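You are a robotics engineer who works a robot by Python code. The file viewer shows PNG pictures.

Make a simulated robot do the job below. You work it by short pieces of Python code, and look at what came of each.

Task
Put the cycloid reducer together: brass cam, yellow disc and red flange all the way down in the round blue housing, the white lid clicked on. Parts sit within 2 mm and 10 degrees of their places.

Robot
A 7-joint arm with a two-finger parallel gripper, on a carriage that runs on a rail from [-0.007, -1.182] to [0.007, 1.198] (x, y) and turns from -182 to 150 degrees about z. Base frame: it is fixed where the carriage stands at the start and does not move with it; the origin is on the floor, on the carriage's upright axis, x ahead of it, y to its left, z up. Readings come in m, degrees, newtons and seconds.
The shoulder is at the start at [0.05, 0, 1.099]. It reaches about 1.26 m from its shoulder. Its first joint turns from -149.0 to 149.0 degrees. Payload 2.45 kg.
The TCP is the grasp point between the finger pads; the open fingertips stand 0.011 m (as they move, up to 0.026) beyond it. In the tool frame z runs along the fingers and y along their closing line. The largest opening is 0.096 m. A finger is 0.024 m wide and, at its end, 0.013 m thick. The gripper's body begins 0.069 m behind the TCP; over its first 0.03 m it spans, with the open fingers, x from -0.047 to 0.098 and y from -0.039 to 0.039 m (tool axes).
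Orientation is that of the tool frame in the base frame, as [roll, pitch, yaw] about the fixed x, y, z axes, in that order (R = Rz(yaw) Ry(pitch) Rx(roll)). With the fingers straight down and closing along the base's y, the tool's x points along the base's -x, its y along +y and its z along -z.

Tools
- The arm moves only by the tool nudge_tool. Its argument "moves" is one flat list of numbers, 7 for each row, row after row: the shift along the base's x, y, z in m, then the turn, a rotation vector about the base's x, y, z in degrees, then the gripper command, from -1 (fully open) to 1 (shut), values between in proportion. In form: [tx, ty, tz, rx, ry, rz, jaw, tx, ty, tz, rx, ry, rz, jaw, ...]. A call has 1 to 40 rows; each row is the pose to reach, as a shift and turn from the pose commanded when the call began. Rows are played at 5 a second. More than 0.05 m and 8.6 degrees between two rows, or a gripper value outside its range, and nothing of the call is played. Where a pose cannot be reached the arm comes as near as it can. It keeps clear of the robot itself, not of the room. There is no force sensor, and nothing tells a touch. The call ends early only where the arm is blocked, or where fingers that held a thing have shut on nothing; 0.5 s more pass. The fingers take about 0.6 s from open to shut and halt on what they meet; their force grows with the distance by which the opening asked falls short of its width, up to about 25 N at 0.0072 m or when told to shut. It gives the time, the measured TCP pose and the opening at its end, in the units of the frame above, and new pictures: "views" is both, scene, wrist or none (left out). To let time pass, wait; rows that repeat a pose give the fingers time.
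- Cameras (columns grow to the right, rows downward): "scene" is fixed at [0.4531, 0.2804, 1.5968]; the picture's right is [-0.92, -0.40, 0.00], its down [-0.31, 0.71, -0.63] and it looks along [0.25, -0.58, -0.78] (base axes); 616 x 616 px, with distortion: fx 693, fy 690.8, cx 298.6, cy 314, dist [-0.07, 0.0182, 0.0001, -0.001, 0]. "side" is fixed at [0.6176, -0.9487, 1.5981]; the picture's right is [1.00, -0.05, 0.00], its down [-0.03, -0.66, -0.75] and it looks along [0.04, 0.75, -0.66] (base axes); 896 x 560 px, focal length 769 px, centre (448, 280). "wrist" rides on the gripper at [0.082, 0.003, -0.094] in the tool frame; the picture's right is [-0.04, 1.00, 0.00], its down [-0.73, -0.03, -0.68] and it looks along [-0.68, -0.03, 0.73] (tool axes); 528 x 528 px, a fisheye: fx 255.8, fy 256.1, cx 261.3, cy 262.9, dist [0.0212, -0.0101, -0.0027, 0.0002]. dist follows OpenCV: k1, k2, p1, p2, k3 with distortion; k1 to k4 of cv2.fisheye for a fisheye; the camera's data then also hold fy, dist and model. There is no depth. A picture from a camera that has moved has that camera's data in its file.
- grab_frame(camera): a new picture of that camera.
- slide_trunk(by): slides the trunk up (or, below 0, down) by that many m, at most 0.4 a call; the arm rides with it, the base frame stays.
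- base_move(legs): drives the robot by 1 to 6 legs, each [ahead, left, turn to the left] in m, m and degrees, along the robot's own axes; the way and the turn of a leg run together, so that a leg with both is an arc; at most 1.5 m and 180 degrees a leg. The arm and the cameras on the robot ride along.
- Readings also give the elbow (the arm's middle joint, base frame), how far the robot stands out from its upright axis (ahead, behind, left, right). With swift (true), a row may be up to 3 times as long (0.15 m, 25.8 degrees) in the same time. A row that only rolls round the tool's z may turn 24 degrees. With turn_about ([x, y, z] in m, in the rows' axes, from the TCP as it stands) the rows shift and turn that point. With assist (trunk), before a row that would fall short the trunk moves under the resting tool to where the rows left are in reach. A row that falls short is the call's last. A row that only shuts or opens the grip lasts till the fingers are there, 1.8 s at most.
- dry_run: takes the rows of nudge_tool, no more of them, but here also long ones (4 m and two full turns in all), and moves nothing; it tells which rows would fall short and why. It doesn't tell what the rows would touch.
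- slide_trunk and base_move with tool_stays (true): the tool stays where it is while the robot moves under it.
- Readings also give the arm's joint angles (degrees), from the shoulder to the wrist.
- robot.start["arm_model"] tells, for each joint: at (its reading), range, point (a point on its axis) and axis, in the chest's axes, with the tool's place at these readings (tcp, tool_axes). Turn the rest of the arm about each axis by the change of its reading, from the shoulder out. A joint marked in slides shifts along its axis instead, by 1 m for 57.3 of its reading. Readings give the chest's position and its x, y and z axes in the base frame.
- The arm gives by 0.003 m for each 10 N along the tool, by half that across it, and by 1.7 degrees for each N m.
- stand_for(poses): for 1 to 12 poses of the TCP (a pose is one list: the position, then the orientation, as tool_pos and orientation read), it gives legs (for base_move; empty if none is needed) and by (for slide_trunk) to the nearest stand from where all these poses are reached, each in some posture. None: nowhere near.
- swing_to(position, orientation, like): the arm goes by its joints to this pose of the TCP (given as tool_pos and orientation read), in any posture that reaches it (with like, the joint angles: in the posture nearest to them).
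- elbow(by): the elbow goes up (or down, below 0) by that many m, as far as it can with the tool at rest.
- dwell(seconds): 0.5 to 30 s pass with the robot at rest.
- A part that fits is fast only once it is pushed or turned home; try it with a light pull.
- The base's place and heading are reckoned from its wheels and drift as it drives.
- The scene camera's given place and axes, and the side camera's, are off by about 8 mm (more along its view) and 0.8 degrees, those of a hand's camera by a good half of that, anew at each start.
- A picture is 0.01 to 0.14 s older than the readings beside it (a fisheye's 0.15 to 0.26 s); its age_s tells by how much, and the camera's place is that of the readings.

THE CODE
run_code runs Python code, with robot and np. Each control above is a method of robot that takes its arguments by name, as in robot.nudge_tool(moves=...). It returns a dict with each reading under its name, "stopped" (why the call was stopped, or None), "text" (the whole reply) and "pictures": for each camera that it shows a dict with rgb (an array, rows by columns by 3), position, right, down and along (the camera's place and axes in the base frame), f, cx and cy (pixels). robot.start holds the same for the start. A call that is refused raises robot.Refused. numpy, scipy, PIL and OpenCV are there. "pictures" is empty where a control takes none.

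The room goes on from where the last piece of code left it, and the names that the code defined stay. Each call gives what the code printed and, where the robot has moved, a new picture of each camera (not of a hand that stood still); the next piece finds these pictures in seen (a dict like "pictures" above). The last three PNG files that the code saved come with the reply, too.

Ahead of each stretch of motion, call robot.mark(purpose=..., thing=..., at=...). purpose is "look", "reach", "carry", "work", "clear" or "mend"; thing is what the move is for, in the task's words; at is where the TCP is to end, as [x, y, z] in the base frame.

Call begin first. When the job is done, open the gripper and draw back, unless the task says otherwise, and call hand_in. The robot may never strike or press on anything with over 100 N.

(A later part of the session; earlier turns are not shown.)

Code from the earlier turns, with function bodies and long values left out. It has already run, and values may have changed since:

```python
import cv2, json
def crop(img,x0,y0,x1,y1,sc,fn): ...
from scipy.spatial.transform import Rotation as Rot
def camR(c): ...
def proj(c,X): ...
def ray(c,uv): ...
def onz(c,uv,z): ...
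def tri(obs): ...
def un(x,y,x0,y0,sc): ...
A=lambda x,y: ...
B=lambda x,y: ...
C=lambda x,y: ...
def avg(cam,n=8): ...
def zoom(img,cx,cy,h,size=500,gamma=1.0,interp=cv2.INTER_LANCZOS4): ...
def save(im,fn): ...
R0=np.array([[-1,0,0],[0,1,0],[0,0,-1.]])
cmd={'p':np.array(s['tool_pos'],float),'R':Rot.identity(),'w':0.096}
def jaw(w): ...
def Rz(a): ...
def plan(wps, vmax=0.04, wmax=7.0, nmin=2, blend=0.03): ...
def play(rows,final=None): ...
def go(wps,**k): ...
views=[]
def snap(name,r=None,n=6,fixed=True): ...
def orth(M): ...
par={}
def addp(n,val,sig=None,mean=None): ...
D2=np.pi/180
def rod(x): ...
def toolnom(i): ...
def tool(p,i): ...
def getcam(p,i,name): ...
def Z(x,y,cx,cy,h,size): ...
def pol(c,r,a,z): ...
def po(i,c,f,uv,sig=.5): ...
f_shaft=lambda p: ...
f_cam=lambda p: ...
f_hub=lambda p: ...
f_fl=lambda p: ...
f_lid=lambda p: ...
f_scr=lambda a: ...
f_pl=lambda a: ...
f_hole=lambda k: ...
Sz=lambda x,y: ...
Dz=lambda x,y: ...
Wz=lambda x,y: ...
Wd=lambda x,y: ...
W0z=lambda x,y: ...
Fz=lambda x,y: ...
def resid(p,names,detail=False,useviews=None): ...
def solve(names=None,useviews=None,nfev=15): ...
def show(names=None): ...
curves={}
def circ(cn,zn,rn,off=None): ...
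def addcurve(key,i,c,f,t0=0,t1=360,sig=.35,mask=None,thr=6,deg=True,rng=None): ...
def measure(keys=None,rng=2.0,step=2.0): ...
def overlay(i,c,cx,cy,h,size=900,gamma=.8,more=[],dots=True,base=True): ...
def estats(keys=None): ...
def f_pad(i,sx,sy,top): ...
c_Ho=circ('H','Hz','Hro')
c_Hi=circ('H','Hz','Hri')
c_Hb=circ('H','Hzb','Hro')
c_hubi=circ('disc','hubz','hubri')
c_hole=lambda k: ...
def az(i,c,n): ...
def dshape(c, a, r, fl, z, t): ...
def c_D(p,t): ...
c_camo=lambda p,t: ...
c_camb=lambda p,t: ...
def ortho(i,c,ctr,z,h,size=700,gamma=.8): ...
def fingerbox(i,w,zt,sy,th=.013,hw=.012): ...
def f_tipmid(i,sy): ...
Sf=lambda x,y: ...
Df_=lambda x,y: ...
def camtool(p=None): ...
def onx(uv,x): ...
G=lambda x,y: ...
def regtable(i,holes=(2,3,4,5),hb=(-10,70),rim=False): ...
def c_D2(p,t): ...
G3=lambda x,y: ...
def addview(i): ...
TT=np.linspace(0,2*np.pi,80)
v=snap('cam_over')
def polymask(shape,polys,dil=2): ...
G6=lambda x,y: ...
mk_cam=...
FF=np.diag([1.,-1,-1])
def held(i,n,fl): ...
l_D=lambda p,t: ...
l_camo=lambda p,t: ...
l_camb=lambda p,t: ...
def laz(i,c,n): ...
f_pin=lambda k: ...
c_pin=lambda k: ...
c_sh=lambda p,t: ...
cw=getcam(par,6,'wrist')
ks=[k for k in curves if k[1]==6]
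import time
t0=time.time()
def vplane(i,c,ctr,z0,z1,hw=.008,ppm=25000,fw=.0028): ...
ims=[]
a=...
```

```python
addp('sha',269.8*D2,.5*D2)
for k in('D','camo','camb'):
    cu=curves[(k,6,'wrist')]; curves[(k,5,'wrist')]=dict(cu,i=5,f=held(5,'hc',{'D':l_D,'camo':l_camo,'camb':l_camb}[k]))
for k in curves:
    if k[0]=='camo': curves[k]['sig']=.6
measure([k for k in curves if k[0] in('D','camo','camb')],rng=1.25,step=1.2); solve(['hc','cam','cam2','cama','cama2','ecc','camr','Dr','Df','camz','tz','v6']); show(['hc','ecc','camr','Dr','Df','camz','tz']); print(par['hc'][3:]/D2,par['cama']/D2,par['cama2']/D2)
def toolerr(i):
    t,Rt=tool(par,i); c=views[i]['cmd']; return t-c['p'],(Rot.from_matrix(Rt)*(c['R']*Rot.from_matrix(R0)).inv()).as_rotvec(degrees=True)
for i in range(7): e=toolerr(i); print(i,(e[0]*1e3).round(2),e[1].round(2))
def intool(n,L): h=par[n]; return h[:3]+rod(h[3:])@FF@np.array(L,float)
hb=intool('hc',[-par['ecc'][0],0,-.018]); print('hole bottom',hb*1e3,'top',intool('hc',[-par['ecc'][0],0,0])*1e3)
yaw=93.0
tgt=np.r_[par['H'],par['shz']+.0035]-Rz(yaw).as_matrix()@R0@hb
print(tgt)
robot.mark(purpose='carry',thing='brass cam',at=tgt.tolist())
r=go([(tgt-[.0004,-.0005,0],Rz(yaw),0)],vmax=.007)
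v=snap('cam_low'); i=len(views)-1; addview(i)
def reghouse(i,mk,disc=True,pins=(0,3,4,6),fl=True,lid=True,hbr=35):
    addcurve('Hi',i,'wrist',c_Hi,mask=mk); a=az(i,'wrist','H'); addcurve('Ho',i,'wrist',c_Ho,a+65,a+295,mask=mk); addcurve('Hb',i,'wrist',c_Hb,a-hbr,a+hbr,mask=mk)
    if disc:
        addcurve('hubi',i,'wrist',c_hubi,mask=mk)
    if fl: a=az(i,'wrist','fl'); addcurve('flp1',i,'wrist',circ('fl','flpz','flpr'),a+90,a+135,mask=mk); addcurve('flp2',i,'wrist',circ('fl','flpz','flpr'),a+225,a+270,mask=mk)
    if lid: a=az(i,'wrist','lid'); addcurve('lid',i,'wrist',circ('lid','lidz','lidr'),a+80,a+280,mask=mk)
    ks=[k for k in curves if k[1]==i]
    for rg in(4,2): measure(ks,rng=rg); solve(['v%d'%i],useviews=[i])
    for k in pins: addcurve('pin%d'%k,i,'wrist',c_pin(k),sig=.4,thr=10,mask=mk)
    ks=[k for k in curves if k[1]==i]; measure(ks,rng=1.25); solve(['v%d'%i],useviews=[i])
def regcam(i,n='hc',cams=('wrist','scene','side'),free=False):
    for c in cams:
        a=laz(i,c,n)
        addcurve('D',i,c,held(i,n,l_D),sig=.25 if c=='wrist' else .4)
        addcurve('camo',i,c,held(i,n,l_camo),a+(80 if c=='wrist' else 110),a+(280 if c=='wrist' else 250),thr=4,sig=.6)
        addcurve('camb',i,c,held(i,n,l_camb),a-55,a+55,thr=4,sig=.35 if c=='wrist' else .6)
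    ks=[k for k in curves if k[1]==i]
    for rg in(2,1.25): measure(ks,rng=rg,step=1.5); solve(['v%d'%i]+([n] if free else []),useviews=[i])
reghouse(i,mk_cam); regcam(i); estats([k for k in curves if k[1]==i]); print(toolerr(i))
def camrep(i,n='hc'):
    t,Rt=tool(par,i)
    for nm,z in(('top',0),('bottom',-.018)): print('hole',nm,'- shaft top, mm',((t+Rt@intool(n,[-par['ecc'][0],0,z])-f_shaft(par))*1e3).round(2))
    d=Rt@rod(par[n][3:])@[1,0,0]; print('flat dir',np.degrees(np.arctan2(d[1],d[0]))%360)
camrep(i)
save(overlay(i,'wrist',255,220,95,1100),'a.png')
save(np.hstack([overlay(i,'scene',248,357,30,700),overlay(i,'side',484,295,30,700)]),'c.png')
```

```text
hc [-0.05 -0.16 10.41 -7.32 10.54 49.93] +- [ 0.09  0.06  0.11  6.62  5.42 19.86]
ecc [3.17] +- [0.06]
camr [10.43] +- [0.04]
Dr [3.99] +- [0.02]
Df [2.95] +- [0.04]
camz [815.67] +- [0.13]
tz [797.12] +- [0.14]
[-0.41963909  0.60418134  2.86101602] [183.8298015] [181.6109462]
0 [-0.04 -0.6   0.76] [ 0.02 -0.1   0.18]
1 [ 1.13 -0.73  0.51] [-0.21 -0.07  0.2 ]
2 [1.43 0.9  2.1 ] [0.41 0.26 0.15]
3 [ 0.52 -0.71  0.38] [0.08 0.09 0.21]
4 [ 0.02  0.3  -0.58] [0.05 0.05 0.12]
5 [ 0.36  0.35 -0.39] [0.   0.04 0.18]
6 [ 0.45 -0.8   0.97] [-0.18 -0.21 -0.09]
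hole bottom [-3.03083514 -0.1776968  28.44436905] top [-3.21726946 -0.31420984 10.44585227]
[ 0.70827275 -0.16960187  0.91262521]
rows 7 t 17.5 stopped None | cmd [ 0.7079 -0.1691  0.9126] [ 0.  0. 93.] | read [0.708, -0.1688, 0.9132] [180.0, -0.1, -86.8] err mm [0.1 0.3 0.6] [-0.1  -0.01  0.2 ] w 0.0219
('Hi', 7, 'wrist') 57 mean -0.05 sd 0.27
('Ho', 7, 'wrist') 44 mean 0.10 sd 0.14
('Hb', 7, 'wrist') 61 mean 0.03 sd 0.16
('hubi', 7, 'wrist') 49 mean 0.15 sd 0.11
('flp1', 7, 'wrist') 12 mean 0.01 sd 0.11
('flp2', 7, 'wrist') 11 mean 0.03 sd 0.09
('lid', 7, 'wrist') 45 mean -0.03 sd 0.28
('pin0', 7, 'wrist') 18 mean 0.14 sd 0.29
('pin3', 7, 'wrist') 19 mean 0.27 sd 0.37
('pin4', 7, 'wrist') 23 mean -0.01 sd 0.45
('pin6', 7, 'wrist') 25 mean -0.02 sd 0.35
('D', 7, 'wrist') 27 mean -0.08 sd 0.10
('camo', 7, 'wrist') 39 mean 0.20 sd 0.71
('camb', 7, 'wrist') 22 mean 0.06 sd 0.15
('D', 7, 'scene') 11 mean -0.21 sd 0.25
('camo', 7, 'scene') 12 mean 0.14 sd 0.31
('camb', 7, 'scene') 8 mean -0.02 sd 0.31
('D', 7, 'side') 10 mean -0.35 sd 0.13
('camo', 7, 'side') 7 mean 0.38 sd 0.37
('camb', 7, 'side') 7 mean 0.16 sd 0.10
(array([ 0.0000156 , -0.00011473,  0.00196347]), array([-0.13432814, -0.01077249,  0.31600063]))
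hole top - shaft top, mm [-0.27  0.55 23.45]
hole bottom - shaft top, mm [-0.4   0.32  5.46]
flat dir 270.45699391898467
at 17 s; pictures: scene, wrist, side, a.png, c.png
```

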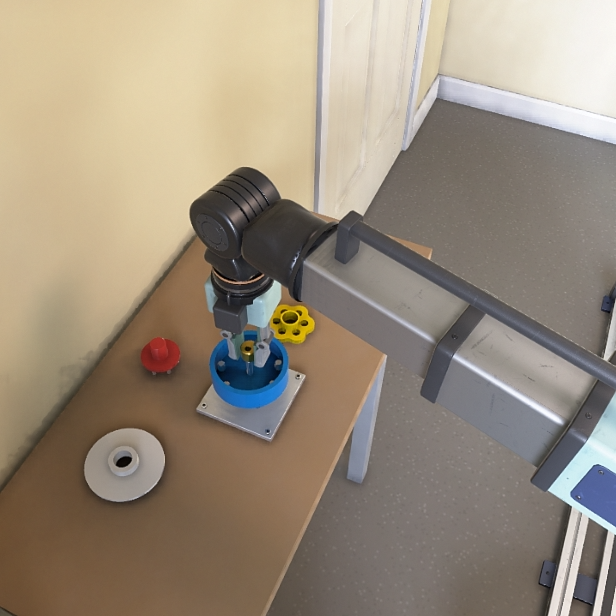

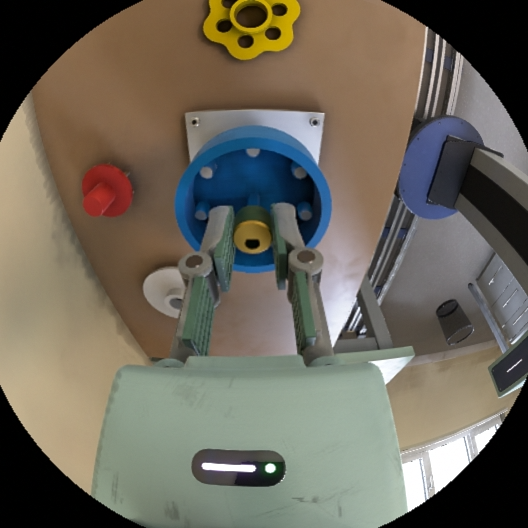

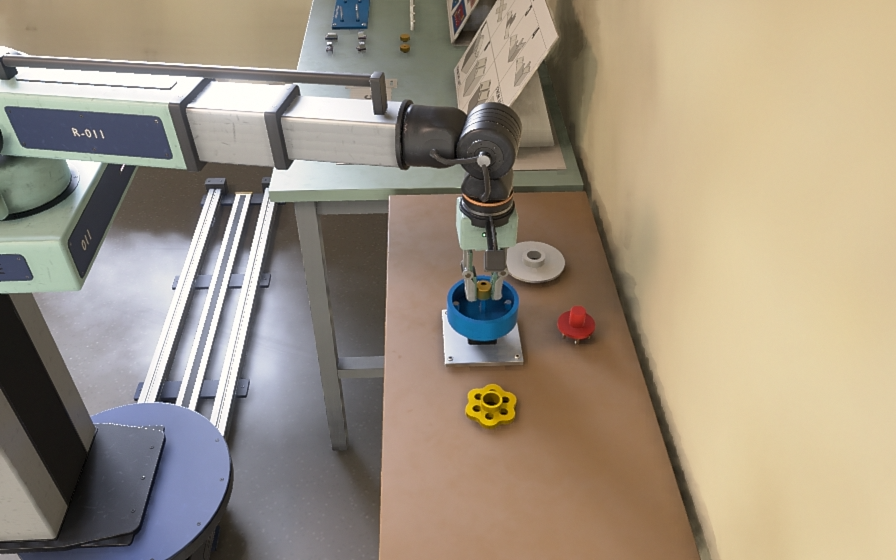

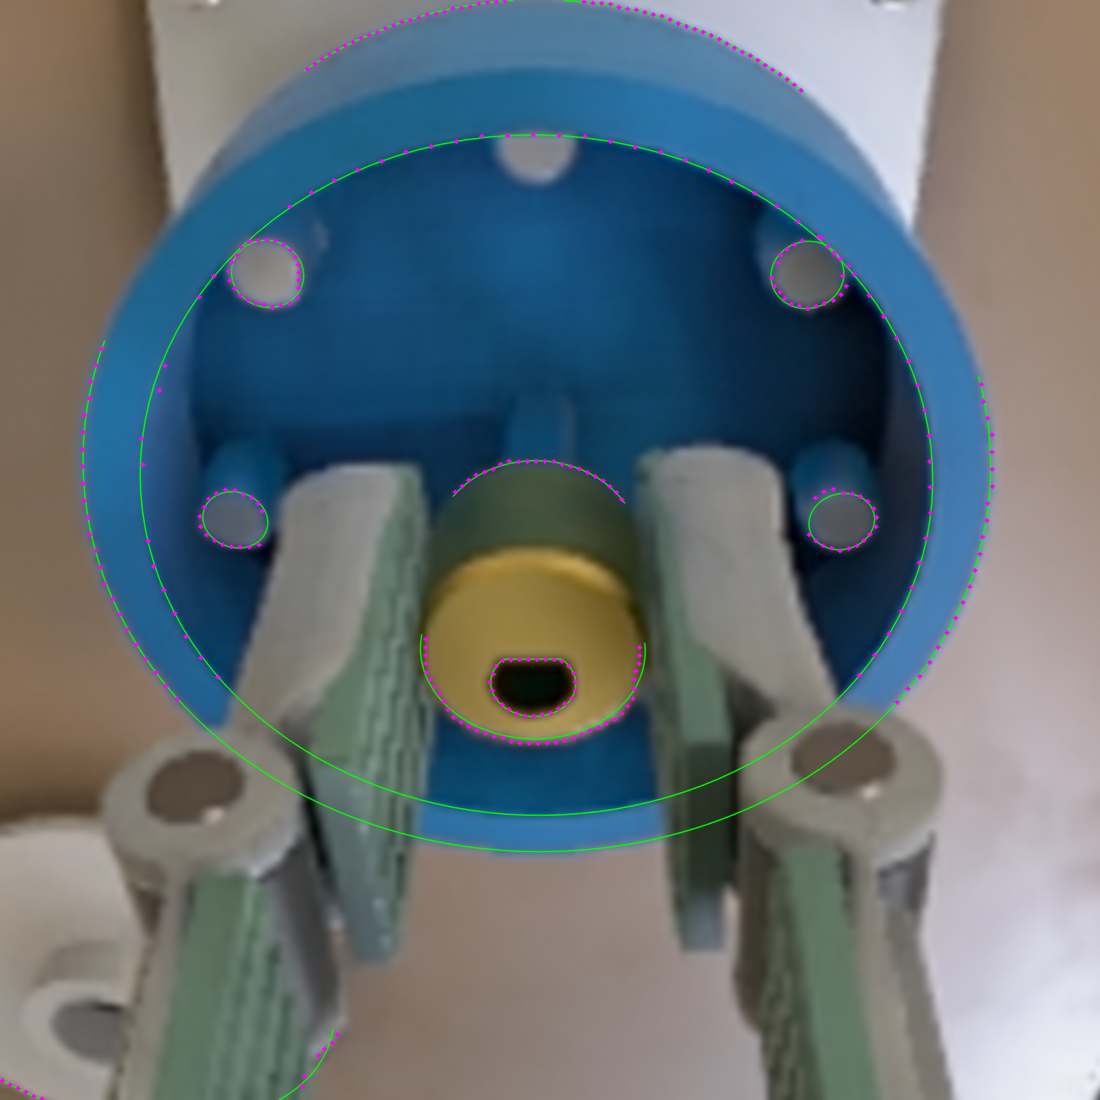

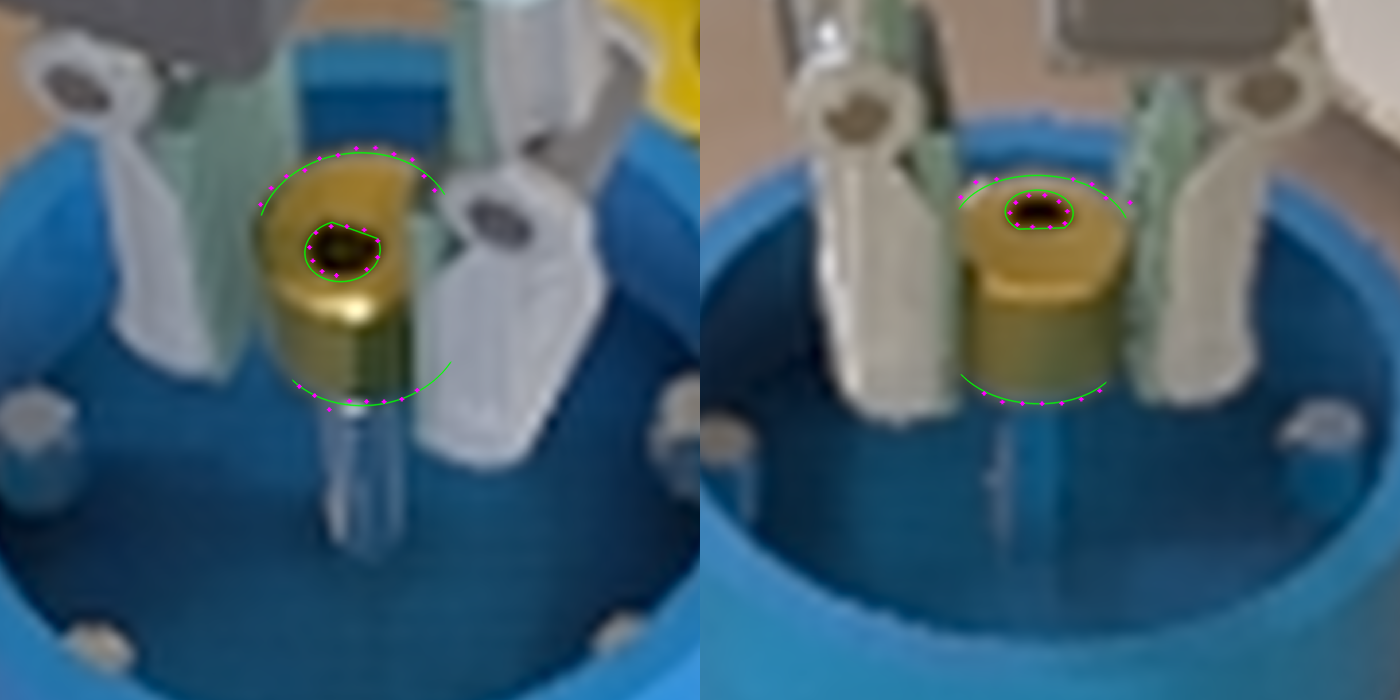

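```python
G7=lambda x,y:Z(x,y,255,220,95,1100)
mk_cam=polymask((528,528),[[G7(*q) for q in[(280,470),(430,455),(640,450),(780,440),(795,600),(840,700),(945,730),(945,1300),(660,1300),(640,710),(590,750),(480,750),(435,715),(400,1300),(100,1300),(100,770),(225,720),(270,570)]]])
reghouse(7,mk_cam)
addcurve('pin5',7,'wrist',c_pin(5),20,160,sig=.4,thr=10); measure([('pin5',7,'wrist')],rng=1.25)
print(solve()); show(['he','H','Hz','shz','Hro','Hri','hc','ecc','camz','tz','pinz','pinC','v6','v7']); camrep(7); print(toolerr(7))
# floor height of the housing
ims=[]
for i_,c,cx,cy,h in[(0,'scene',249,368,44),(7,'wrist',255,205,75)]:
    ims.append(overlay(i_,c,cx,cy,h,800,.6,base=False,more=[pol(par['H'],par['Hri'][0],np.linspace(a0,a0+12,5)*D2,z) for z in(.8493,) for a0 in range(0,360,30)]))
save(np.hstack(ims),'a.png')
```

```text
(np.float64(1263.6729269644413), 3402)
he [  0.25   4.39  -4.66 -11.7    2.29   5.15] +- [0.32 0.22 0.66 1.05 1.21 1.86]
H [ 708.23 -167.19] +- [0.46 0.51]
Hz [876.21] +- [0.72]
shz [880.44] +- [0.76]
Hro [49.82] +- [0.1]
Hri [43.32] +- [0.09]
hc [-0.03 -0.15 10.32 -5.62 10.29 51.74] +- [ 0.32  0.09  0.64  5.87  5.46 18.09]
ecc [3.09] +- [0.06]
camz [815.71] +- [0.74]
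tz [797.04] +- [0.76]
pinz [861.48] +- [0.73]
pinC [37.76] +- [0.09]
v6 [ 0.33 -1.27 -0.28 -0.22 -2.25 -2.61] +- [0.47 0.47 0.36 1.34 1.3  1.17]
v7 [ 0.38  1.17  0.53 -1.48 -0.08  4.07] +- [0.45 0.47 0.34 1.34 1.3  1.18]
hole top - shaft top, mm [-0.26  0.44 23.57]
hole bottom - shaft top, mm [-0.36  0.21  5.57]
flat dir 270.29743948943974
(array([-0.00004078, -0.00076391,  0.00173454]), array([-0.13176183,  0.00294548,  0.2604239 ]))
at 17 s; pictures: a.png
```

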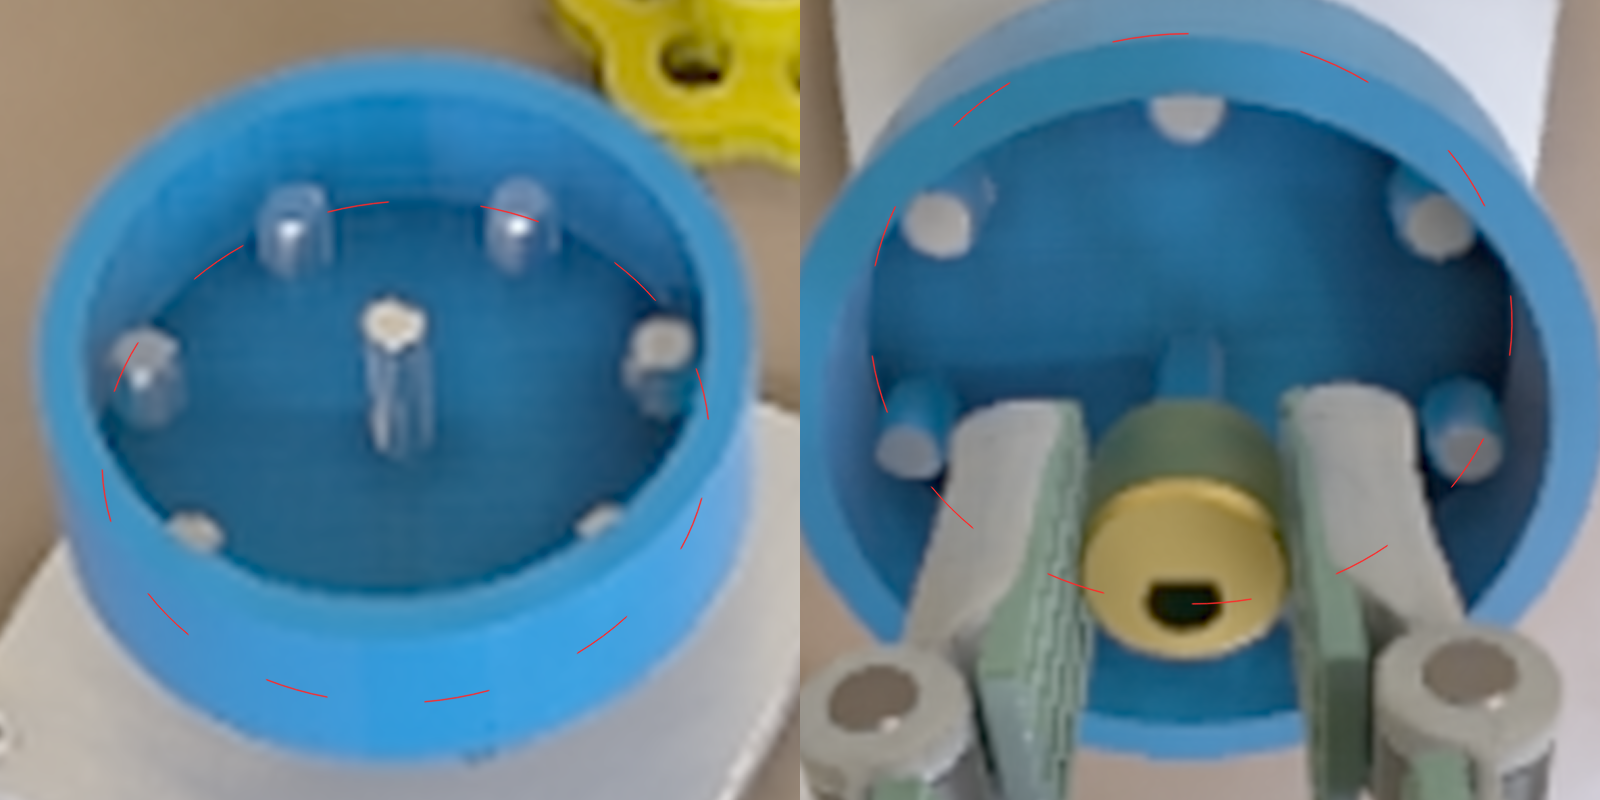

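```python
tgt=cmd['p']+[.0003,-.0003,-.0105]
robot.mark(purpose='carry',thing='brass cam',at=tgt.tolist())
r=go([(cmd['p']+[.0003,-.0003,-.003],cmd['R'],0),(tgt,cmd['R'],0)],vmax=.002,blend=.001)
v=snap('cam_in1'); i=len(views)-1; addview(i)
reghouse(i,mk_cam); addp('hc8',par['hc'],[.002]*3+[3*D2]*3); regcam(i,'hc8',free=True); show(['hc','hc8']); print(toolerr(i)); camrep(i,'hc8')
save(overlay(i,'wrist',255,220,95,1100),'a.png')
save(np.hstack([overlay(i,'scene',248,357,30,700),overlay(i,'side',484,295,30,700)]),'c.png')
```

```text
rows 8 t 19.3 stopped None | cmd [ 0.7082 -0.1694  0.9021] [ 0.  0. 93.] | read [0.7096, -0.1681, 0.9029] [180.0, -0.1, -86.8] err mm [1.4 1.3 0.8] [-0.1  -0.01  0.2 ] w 0.0219
hc [-0.03 -0.15 10.32 -5.62 10.29 51.74] +- [ 0.32  0.09  0.64  5.87  5.46 18.09]
hc8 [-0.14 -0.09 10.44 -2.84 14.58 69.05] +- [ 0.11  0.09  0.13  9.77  6.39 27.83]
(array([ 0.00008941, -0.0007862 ,  0.00156955]), array([-0.09959726, -0.01111436,  0.26021197]))
hole top - shaft top, mm [ 0.16  0.23 12.76]
hole bottom - shaft top, mm [ 0.11 -0.07 -5.23]
flat dir 269.30444017898446
at 19 s; pictures: scene, wrist, side, a.png, c.png
```

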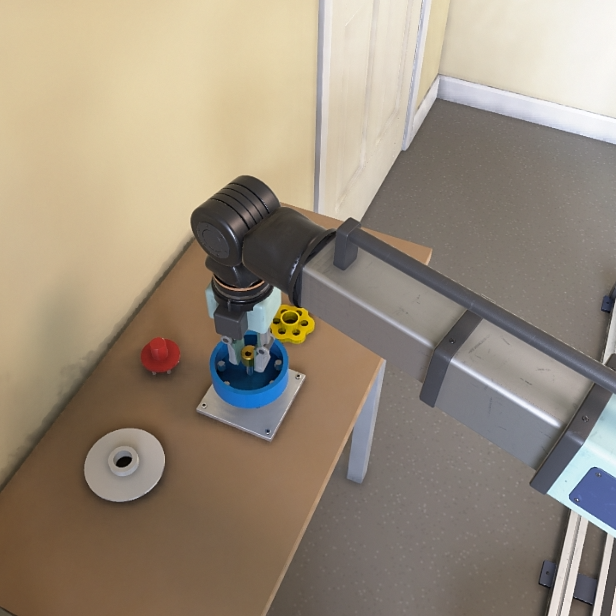

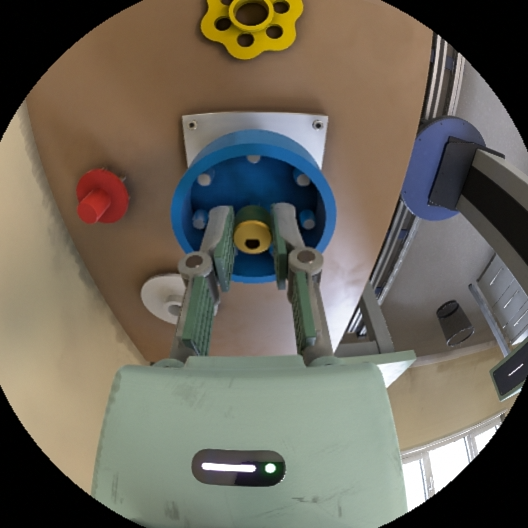

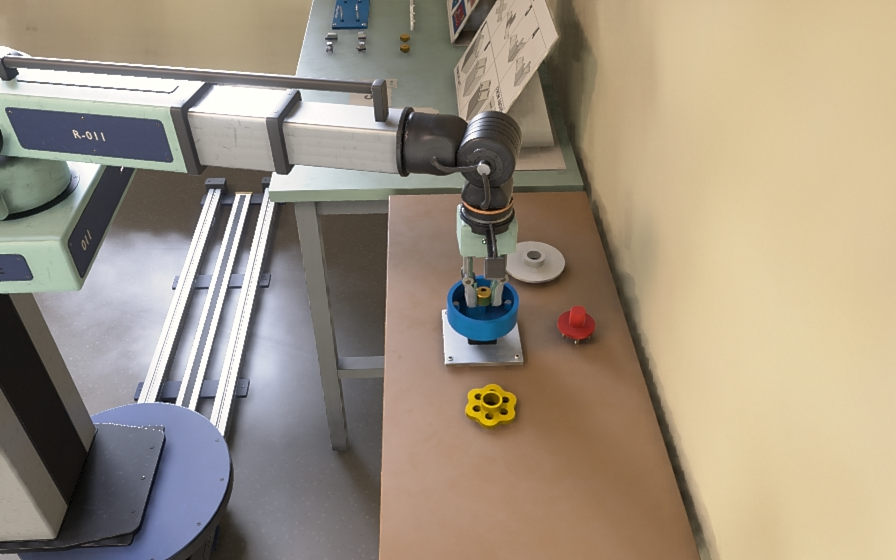

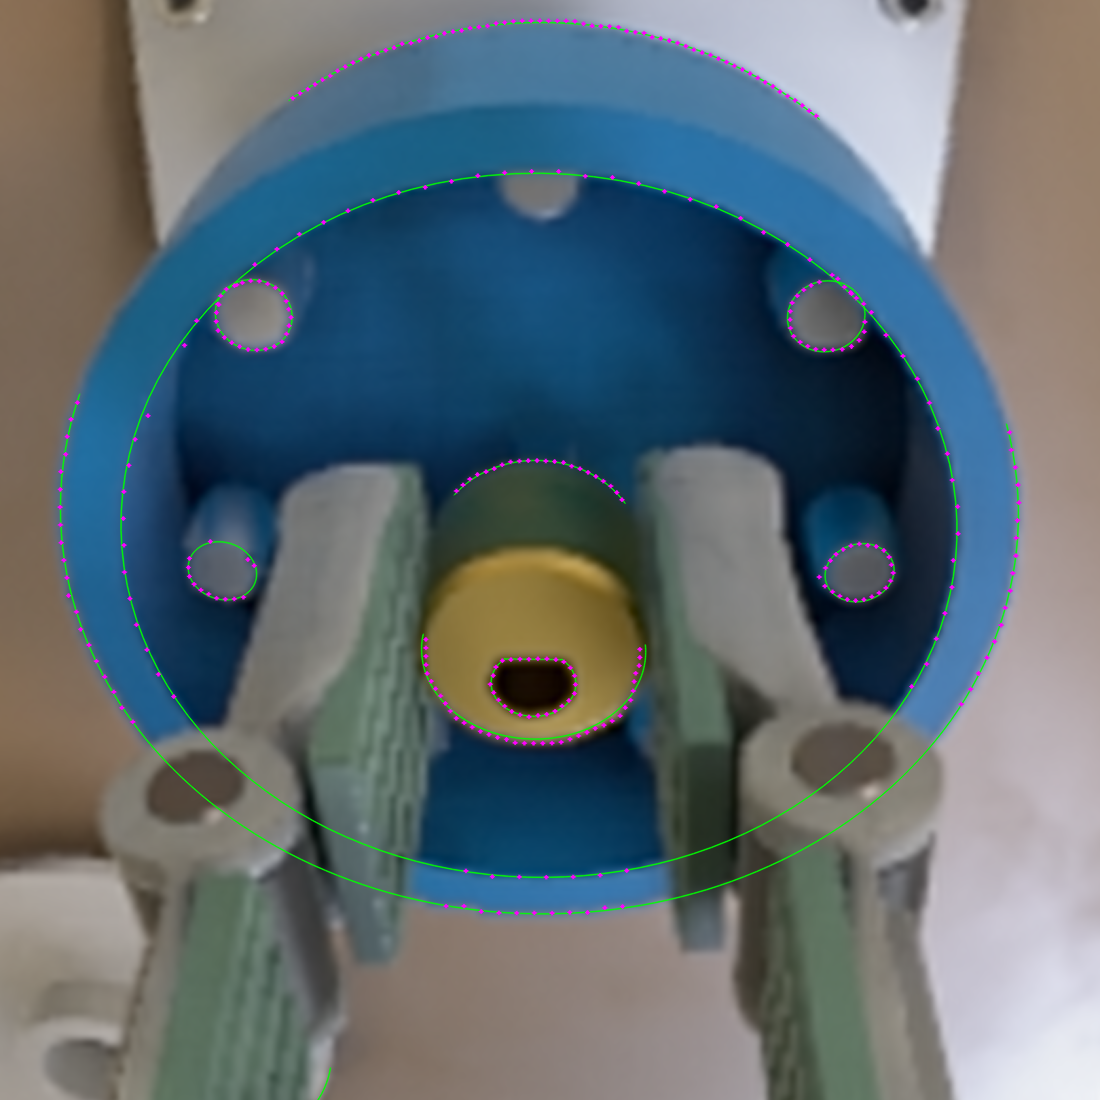

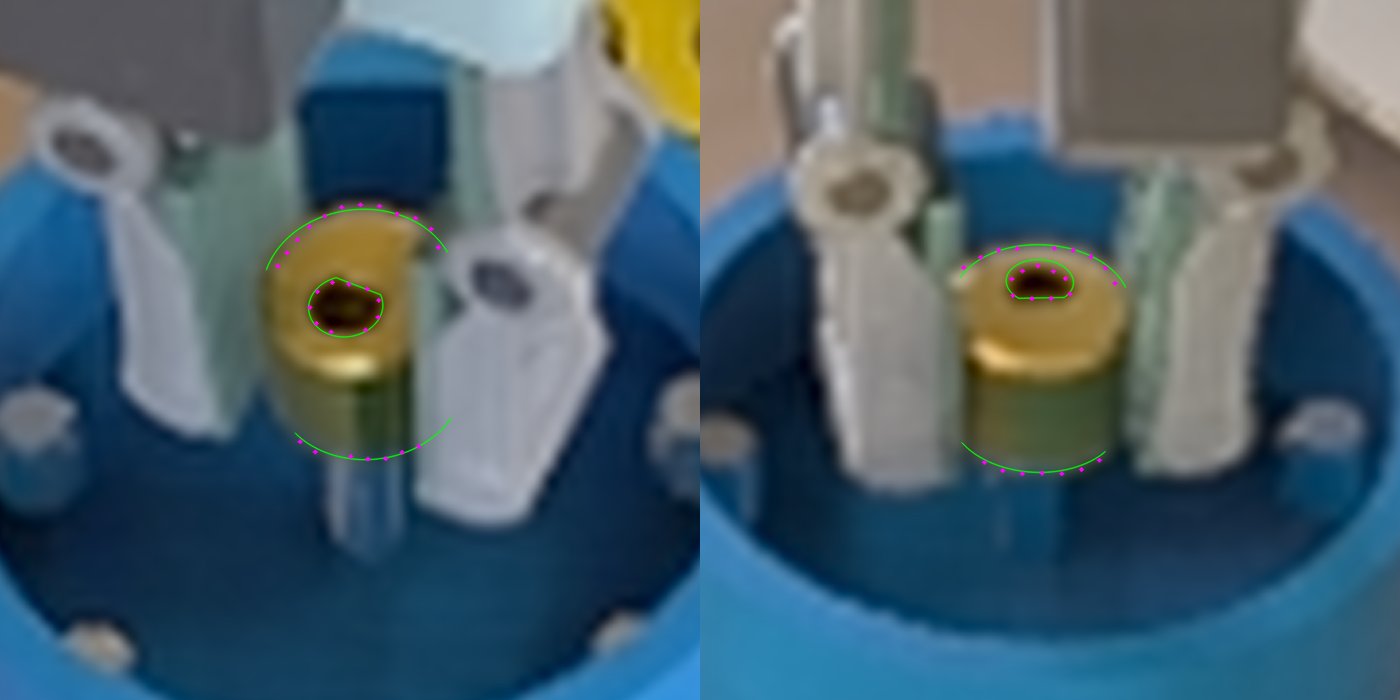

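```python
tgt=cmd['p']+[0,0,-.026]
robot.mark(purpose='carry',thing='brass cam',at=tgt.tolist())
r=go([(tgt,cmd['R'],0)],vmax=.003)
v=snap('cam_in2'); i=len(views)-1; addview(i)
reghouse(i,mk_cam,pins=(0,3)); addp('hc9',par['hc'],[.002]*3+[3*D2]*3); print(toolerr(i)); camrep(i,'hc')
m=[held(i,'hc',l_camo)(par,TT),held(i,'hc',l_camb)(par,TT),c_sh(par,TT)]
save(overlay(i,'wrist',255,240,110,1100,more=m),'a.png')
save(np.hstack([overlay(i,'scene',248,367,40,700,more=m),overlay(i,'side',484,305,40,700,more=m)]),'c.png')
```

```text
rows 12 t 21.8 stopped None | cmd [ 0.7082 -0.1694  0.8761] [ 0.  0. 93.] | read [0.7094, -0.1689, 0.8784] [180.0, 0.0, -86.8] err mm [1.2 0.5 2.3] [-0.   0.   0.2] w 0.0219
(array([ 0.00001477, -0.00079189,  0.00336686]), array([-0.14081462, -0.02861242,  0.27439605]))
hole top - shaft top, mm [  0.1    0.11 -11.3 ]
hole bottom - shaft top, mm [  0.01  -0.12 -29.3 ]
flat dir 270.31104433426106
at 22 s; pictures: scene, wrist, side, a.png, c.png
```

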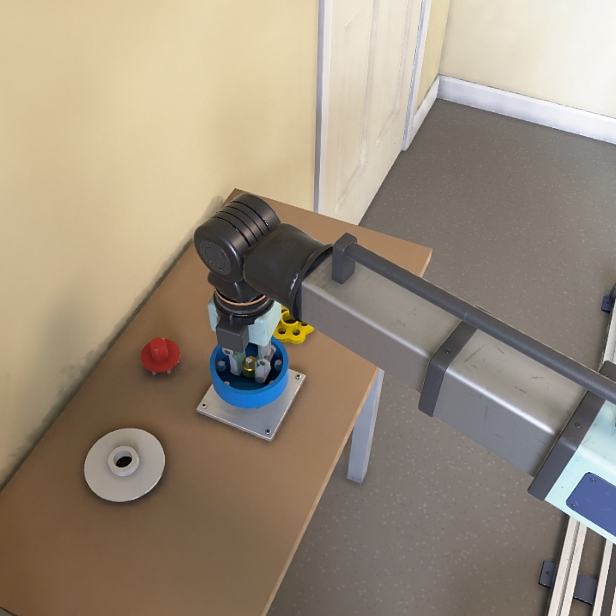

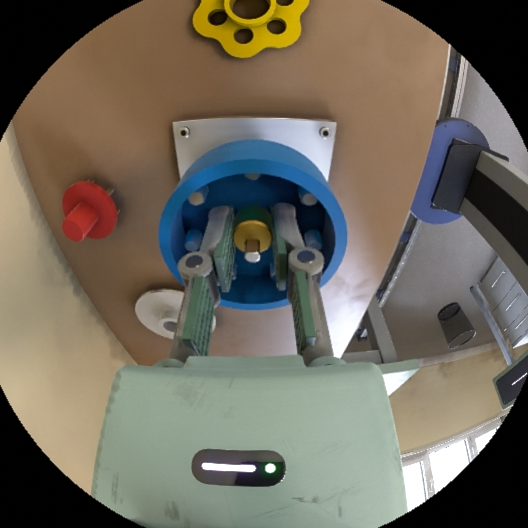

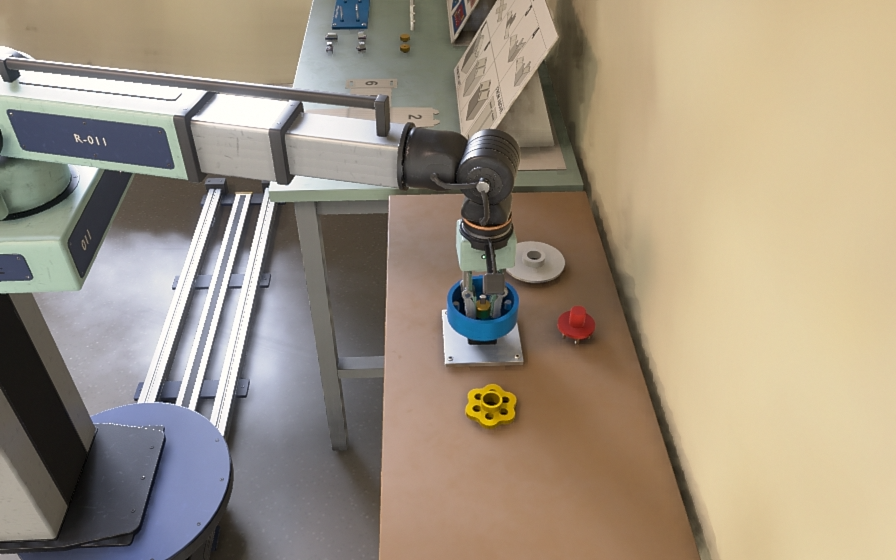

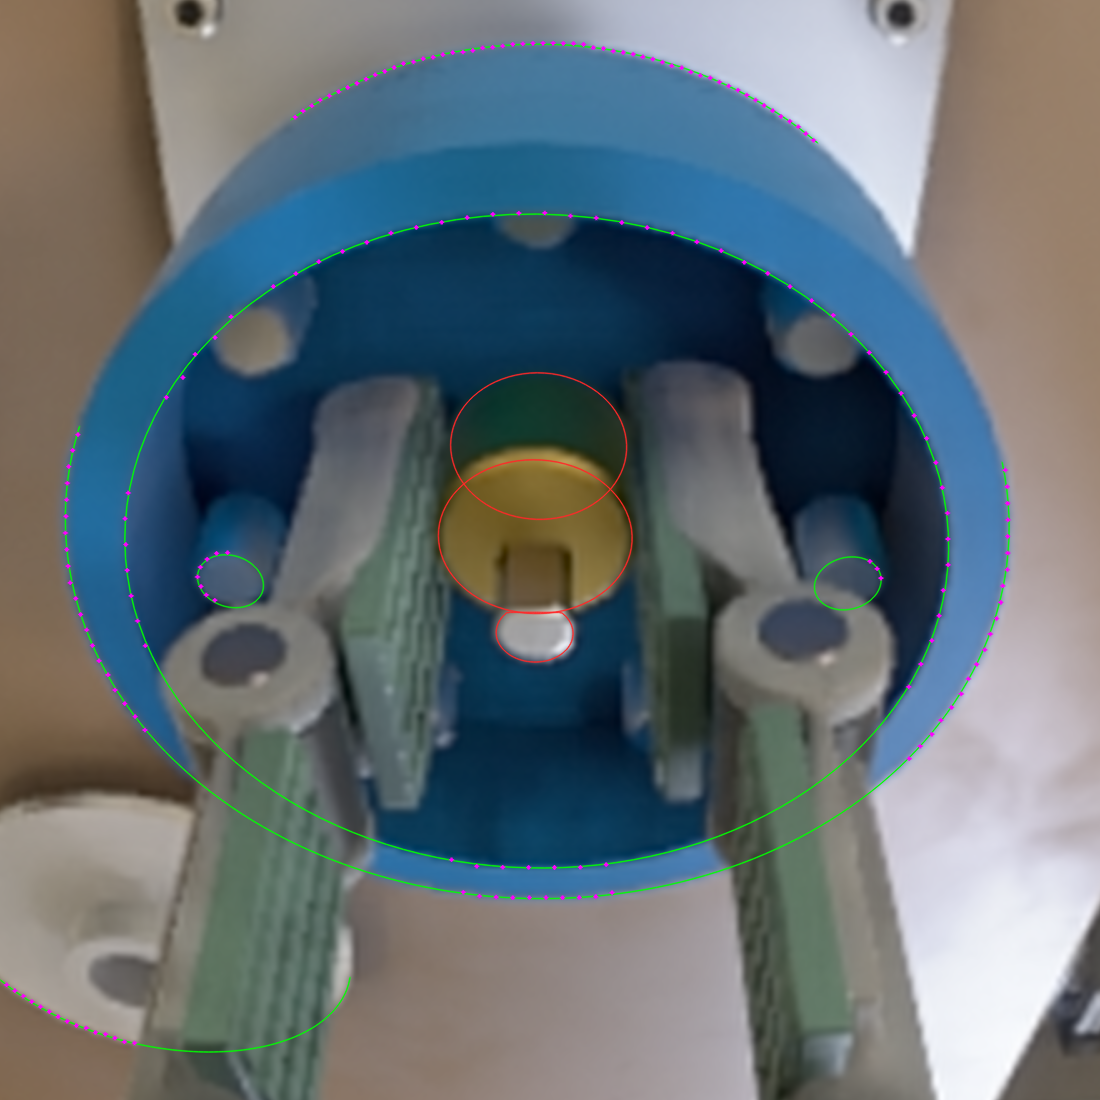

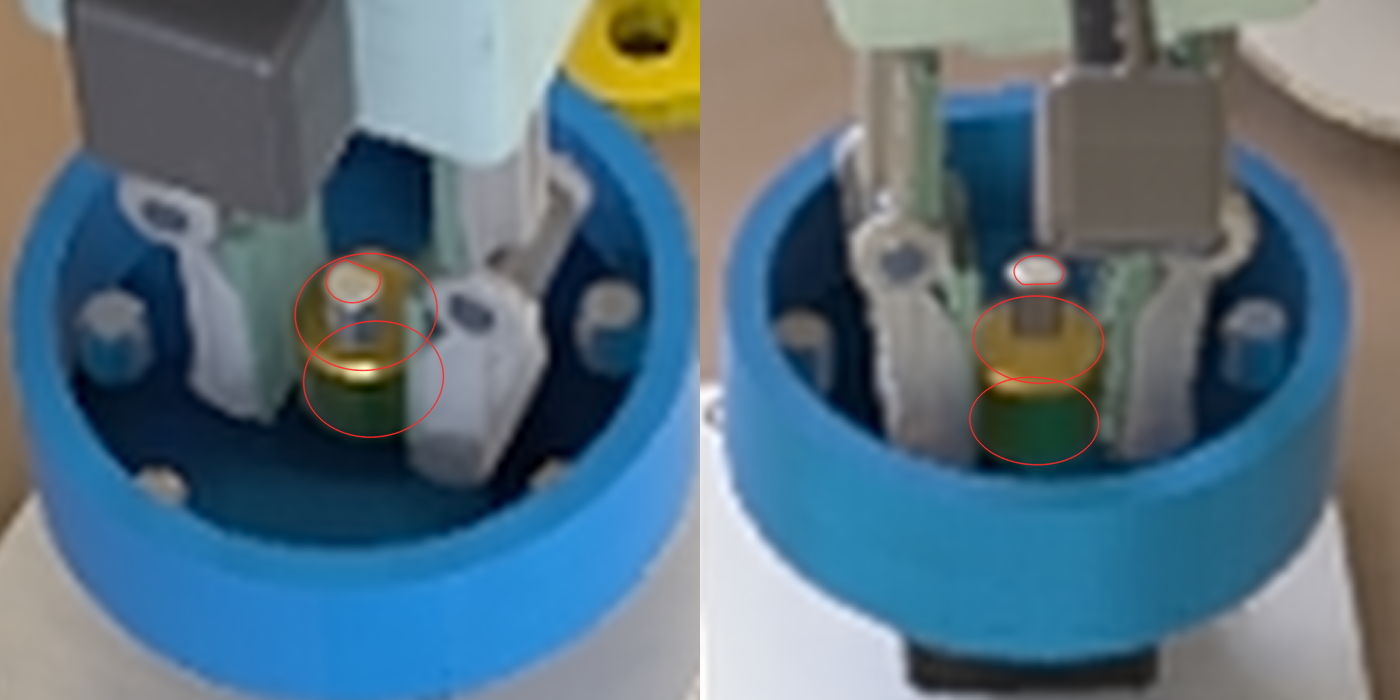

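```python
def cyc(t,Rp,e,rr,N=7):
    # cycloid disc outline, valley on +x
    x=Rp*np.cos(t)-e*np.cos(N*t); y=Rp*np.sin(t)-e*np.sin(N*t)
    dx=-Rp*np.sin(t)+e*N*np.sin(N*t); dy=Rp*np.cos(t)-e*N*np.cos(N*t); n=np.hypot(dx,dy)
    return np.c_[x-rr*dy/n,y+rr*dx/n]
def rot2(a): return np.array([[np.cos(a),-np.sin(a)],[np.sin(a),np.cos(a)]])
addp('cy',[.003,.0045,30*D2])
def c_cy(p,t):
    q=cyc(t,.0378,p['cy'][0],p['cy'][1])@rot2(p['disca'][0]+p['cy'][2]).T+p['disc']; return np.c_[q,0*t+p['discz'][0]]
ks=[]
for i,c,h in[(6,'wrist',110),(7,'wrist',90),(9,'wrist',70),(0,'scene',70),(0,'side',70)]:
    a=az(i,c,'disc')-(par['disca'][0]+par['cy'][2])/D2+(180 if c!='wrist' else 0)
    if c=='wrist':
        if i==6:
            addcurve('cyA',i,c,c_cy,a+70,a+125); addcurve('cyB',i,c,c_cy,a-125,a-70); ks+=[('cyA',i,c),('cyB',i,c)]
    else: addcurve('cy',i,c,c_cy,a-h,a+h); ks.append(('cy',i,c))
for rg in(2.5,1.5): measure(ks,rng=rg); solve(['cy'],useviews=[0,6])
show(['cy','disc','discz','hubz']); print(par['cy'][2]/D2,par['disca']/D2); estats(ks)
T2=np.linspace(0,2*np.pi,300)
save(np.hstack([overlay(6,'wrist',286,35,50,600,more=[c_cy(par,T2),pol(par['disc'],.0137,TT,par['hubz'][0])]),overlay(0,'scene',290,323,30,600,more=[c_cy(par,T2)]),overlay(5,'wrist',403,268,50,600,more=[c_cy(par,T2),pol(par['disc'],.0137,TT,par['hubz'][0])])]),'a.png')
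def clear(valley,ctr):
    q=cyc(np.linspace(0,2*np.pi,2000),.0378,*par['cy'][:2])@rot2(valley*D2).T+ctr
    return np.array([np.linalg.norm(q-f_pin(k)(par)[:2],axis=1).min()-.004 for k in range(7)])*1e3
cc=par['H']+[0,-.0031]
for a in(266,268,270,272,274): print(a,clear(a,cc).round(2))
```

```text
cy [  2.84   5.17 528.21] +- [0.07 0.05 3.91]
disc [ 710.72 -297.29] +- [0.38 0.36]
discz [806.] +- [0.74]
hubz [815.98] +- [0.73]
30.26392059213495 [18.62280683]
('cyA', 6, 'wrist') 17 mean 0.01 sd 0.10
('cyB', 6, 'wrist') 11 mean 0.06 sd 0.09
('cy', 0, 'scene') 26 mean -0.11 sd 0.15
('cy', 0, 'side') 29 mean 0.03 sd 0.12
266 [ 2.28  1.82  1.15  0.47 -0.01  0.25  2.05]
268 [1.74 1.56 1.25 0.89 0.58 0.71 1.61]
270 [1.24 1.36 1.4  1.35 1.18 0.88 1.05]
272 [0.79 1.22 1.61 1.85 1.73 0.63 0.45]
274 [ 0.38  1.13  1.87  2.39  2.12  0.15 -0.13]
at 22 s; pictures: a.png
```

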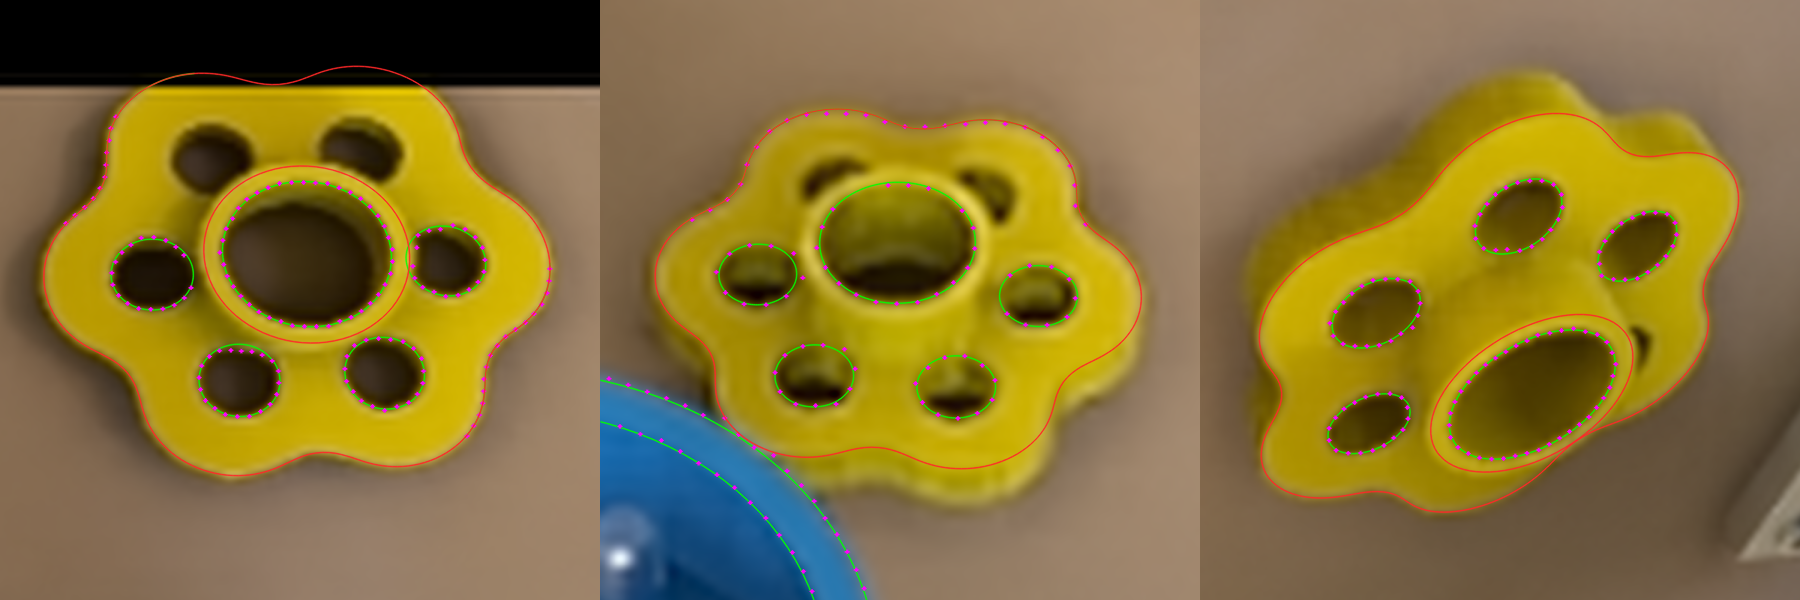

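```python
def plan2(wps,win=2.0,wmax=7.5):
    # wps: (pos, rot, width, speed in m per row)
    ps=[cmd['p']]+[np.array(w[0],float) for w in wps]
    rv=[np.zeros(3)]+[(w[1]*cmd['R'].inv()).as_rotvec(degrees=True) for w in wps]
    K=np.c_[np.array(ps)-cmd['p'],np.array(rv),[cmd['w']]+[w[2] for w in wps]]
    L=[max(np.linalg.norm(K[i+1,:3]-K[i,:3])/wps[i][3],np.linalg.norm(K[i+1,3:6]-K[i,3:6])/wmax,1e-3) for i in range(len(wps))]
    S=np.r_[0,np.cumsum(L)]; n=int(np.ceil(S[-1]+win)); S*=(n-win)/S[-1]; rows=[]
    for k in range(1,n+1):
        xs=np.linspace(k-win,k,41); rows.append([np.interp(xs,S,K[:,j]).mean() for j in range(7)])
    rows=np.array(rows); rows[:,6]=[jaw(w) for w in rows[:,6]]; return rows
p0=cmd['p'].copy()
robot.mark(purpose='clear',thing='brass cam',at=(p0+[0,0,.048]).tolist())
cmd['w']=.029
rows=np.vstack([[0,0,0,0,0,0,jaw(.029)],plan2([(p0+[0,0,.02],Rz(93),.029,.005),(p0+[0,0,.048],Rz(93),.029,.010)],win=1.5)])
r=play(rows); v=snap('cam_done'); i=len(views)-1; addview(i)
m=[pol(cc,.0105,TT,.8686),c_sh(par,TT)]
save(np.hstack([overlay(i,'scene',248,367,40,600,more=m),overlay(i,'side',484,305,40,600,more=m),overlay(i,'wrist',255,215,50,600,more=m)]),'c.png')
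```

```text
rows 10 t 24.4 stopped None | cmd [ 0.7082 -0.1694  0.9241] [ 0.  0. 93.] | read [0.7082, -0.1687, 0.9248] [-179.9, 0.0, -86.8] err mm [0.  0.7 0.7] [ 0.01 -0.1   0.2 ] w 0.0293
at 24 s; pictures: scene, wrist, side, c.png
```

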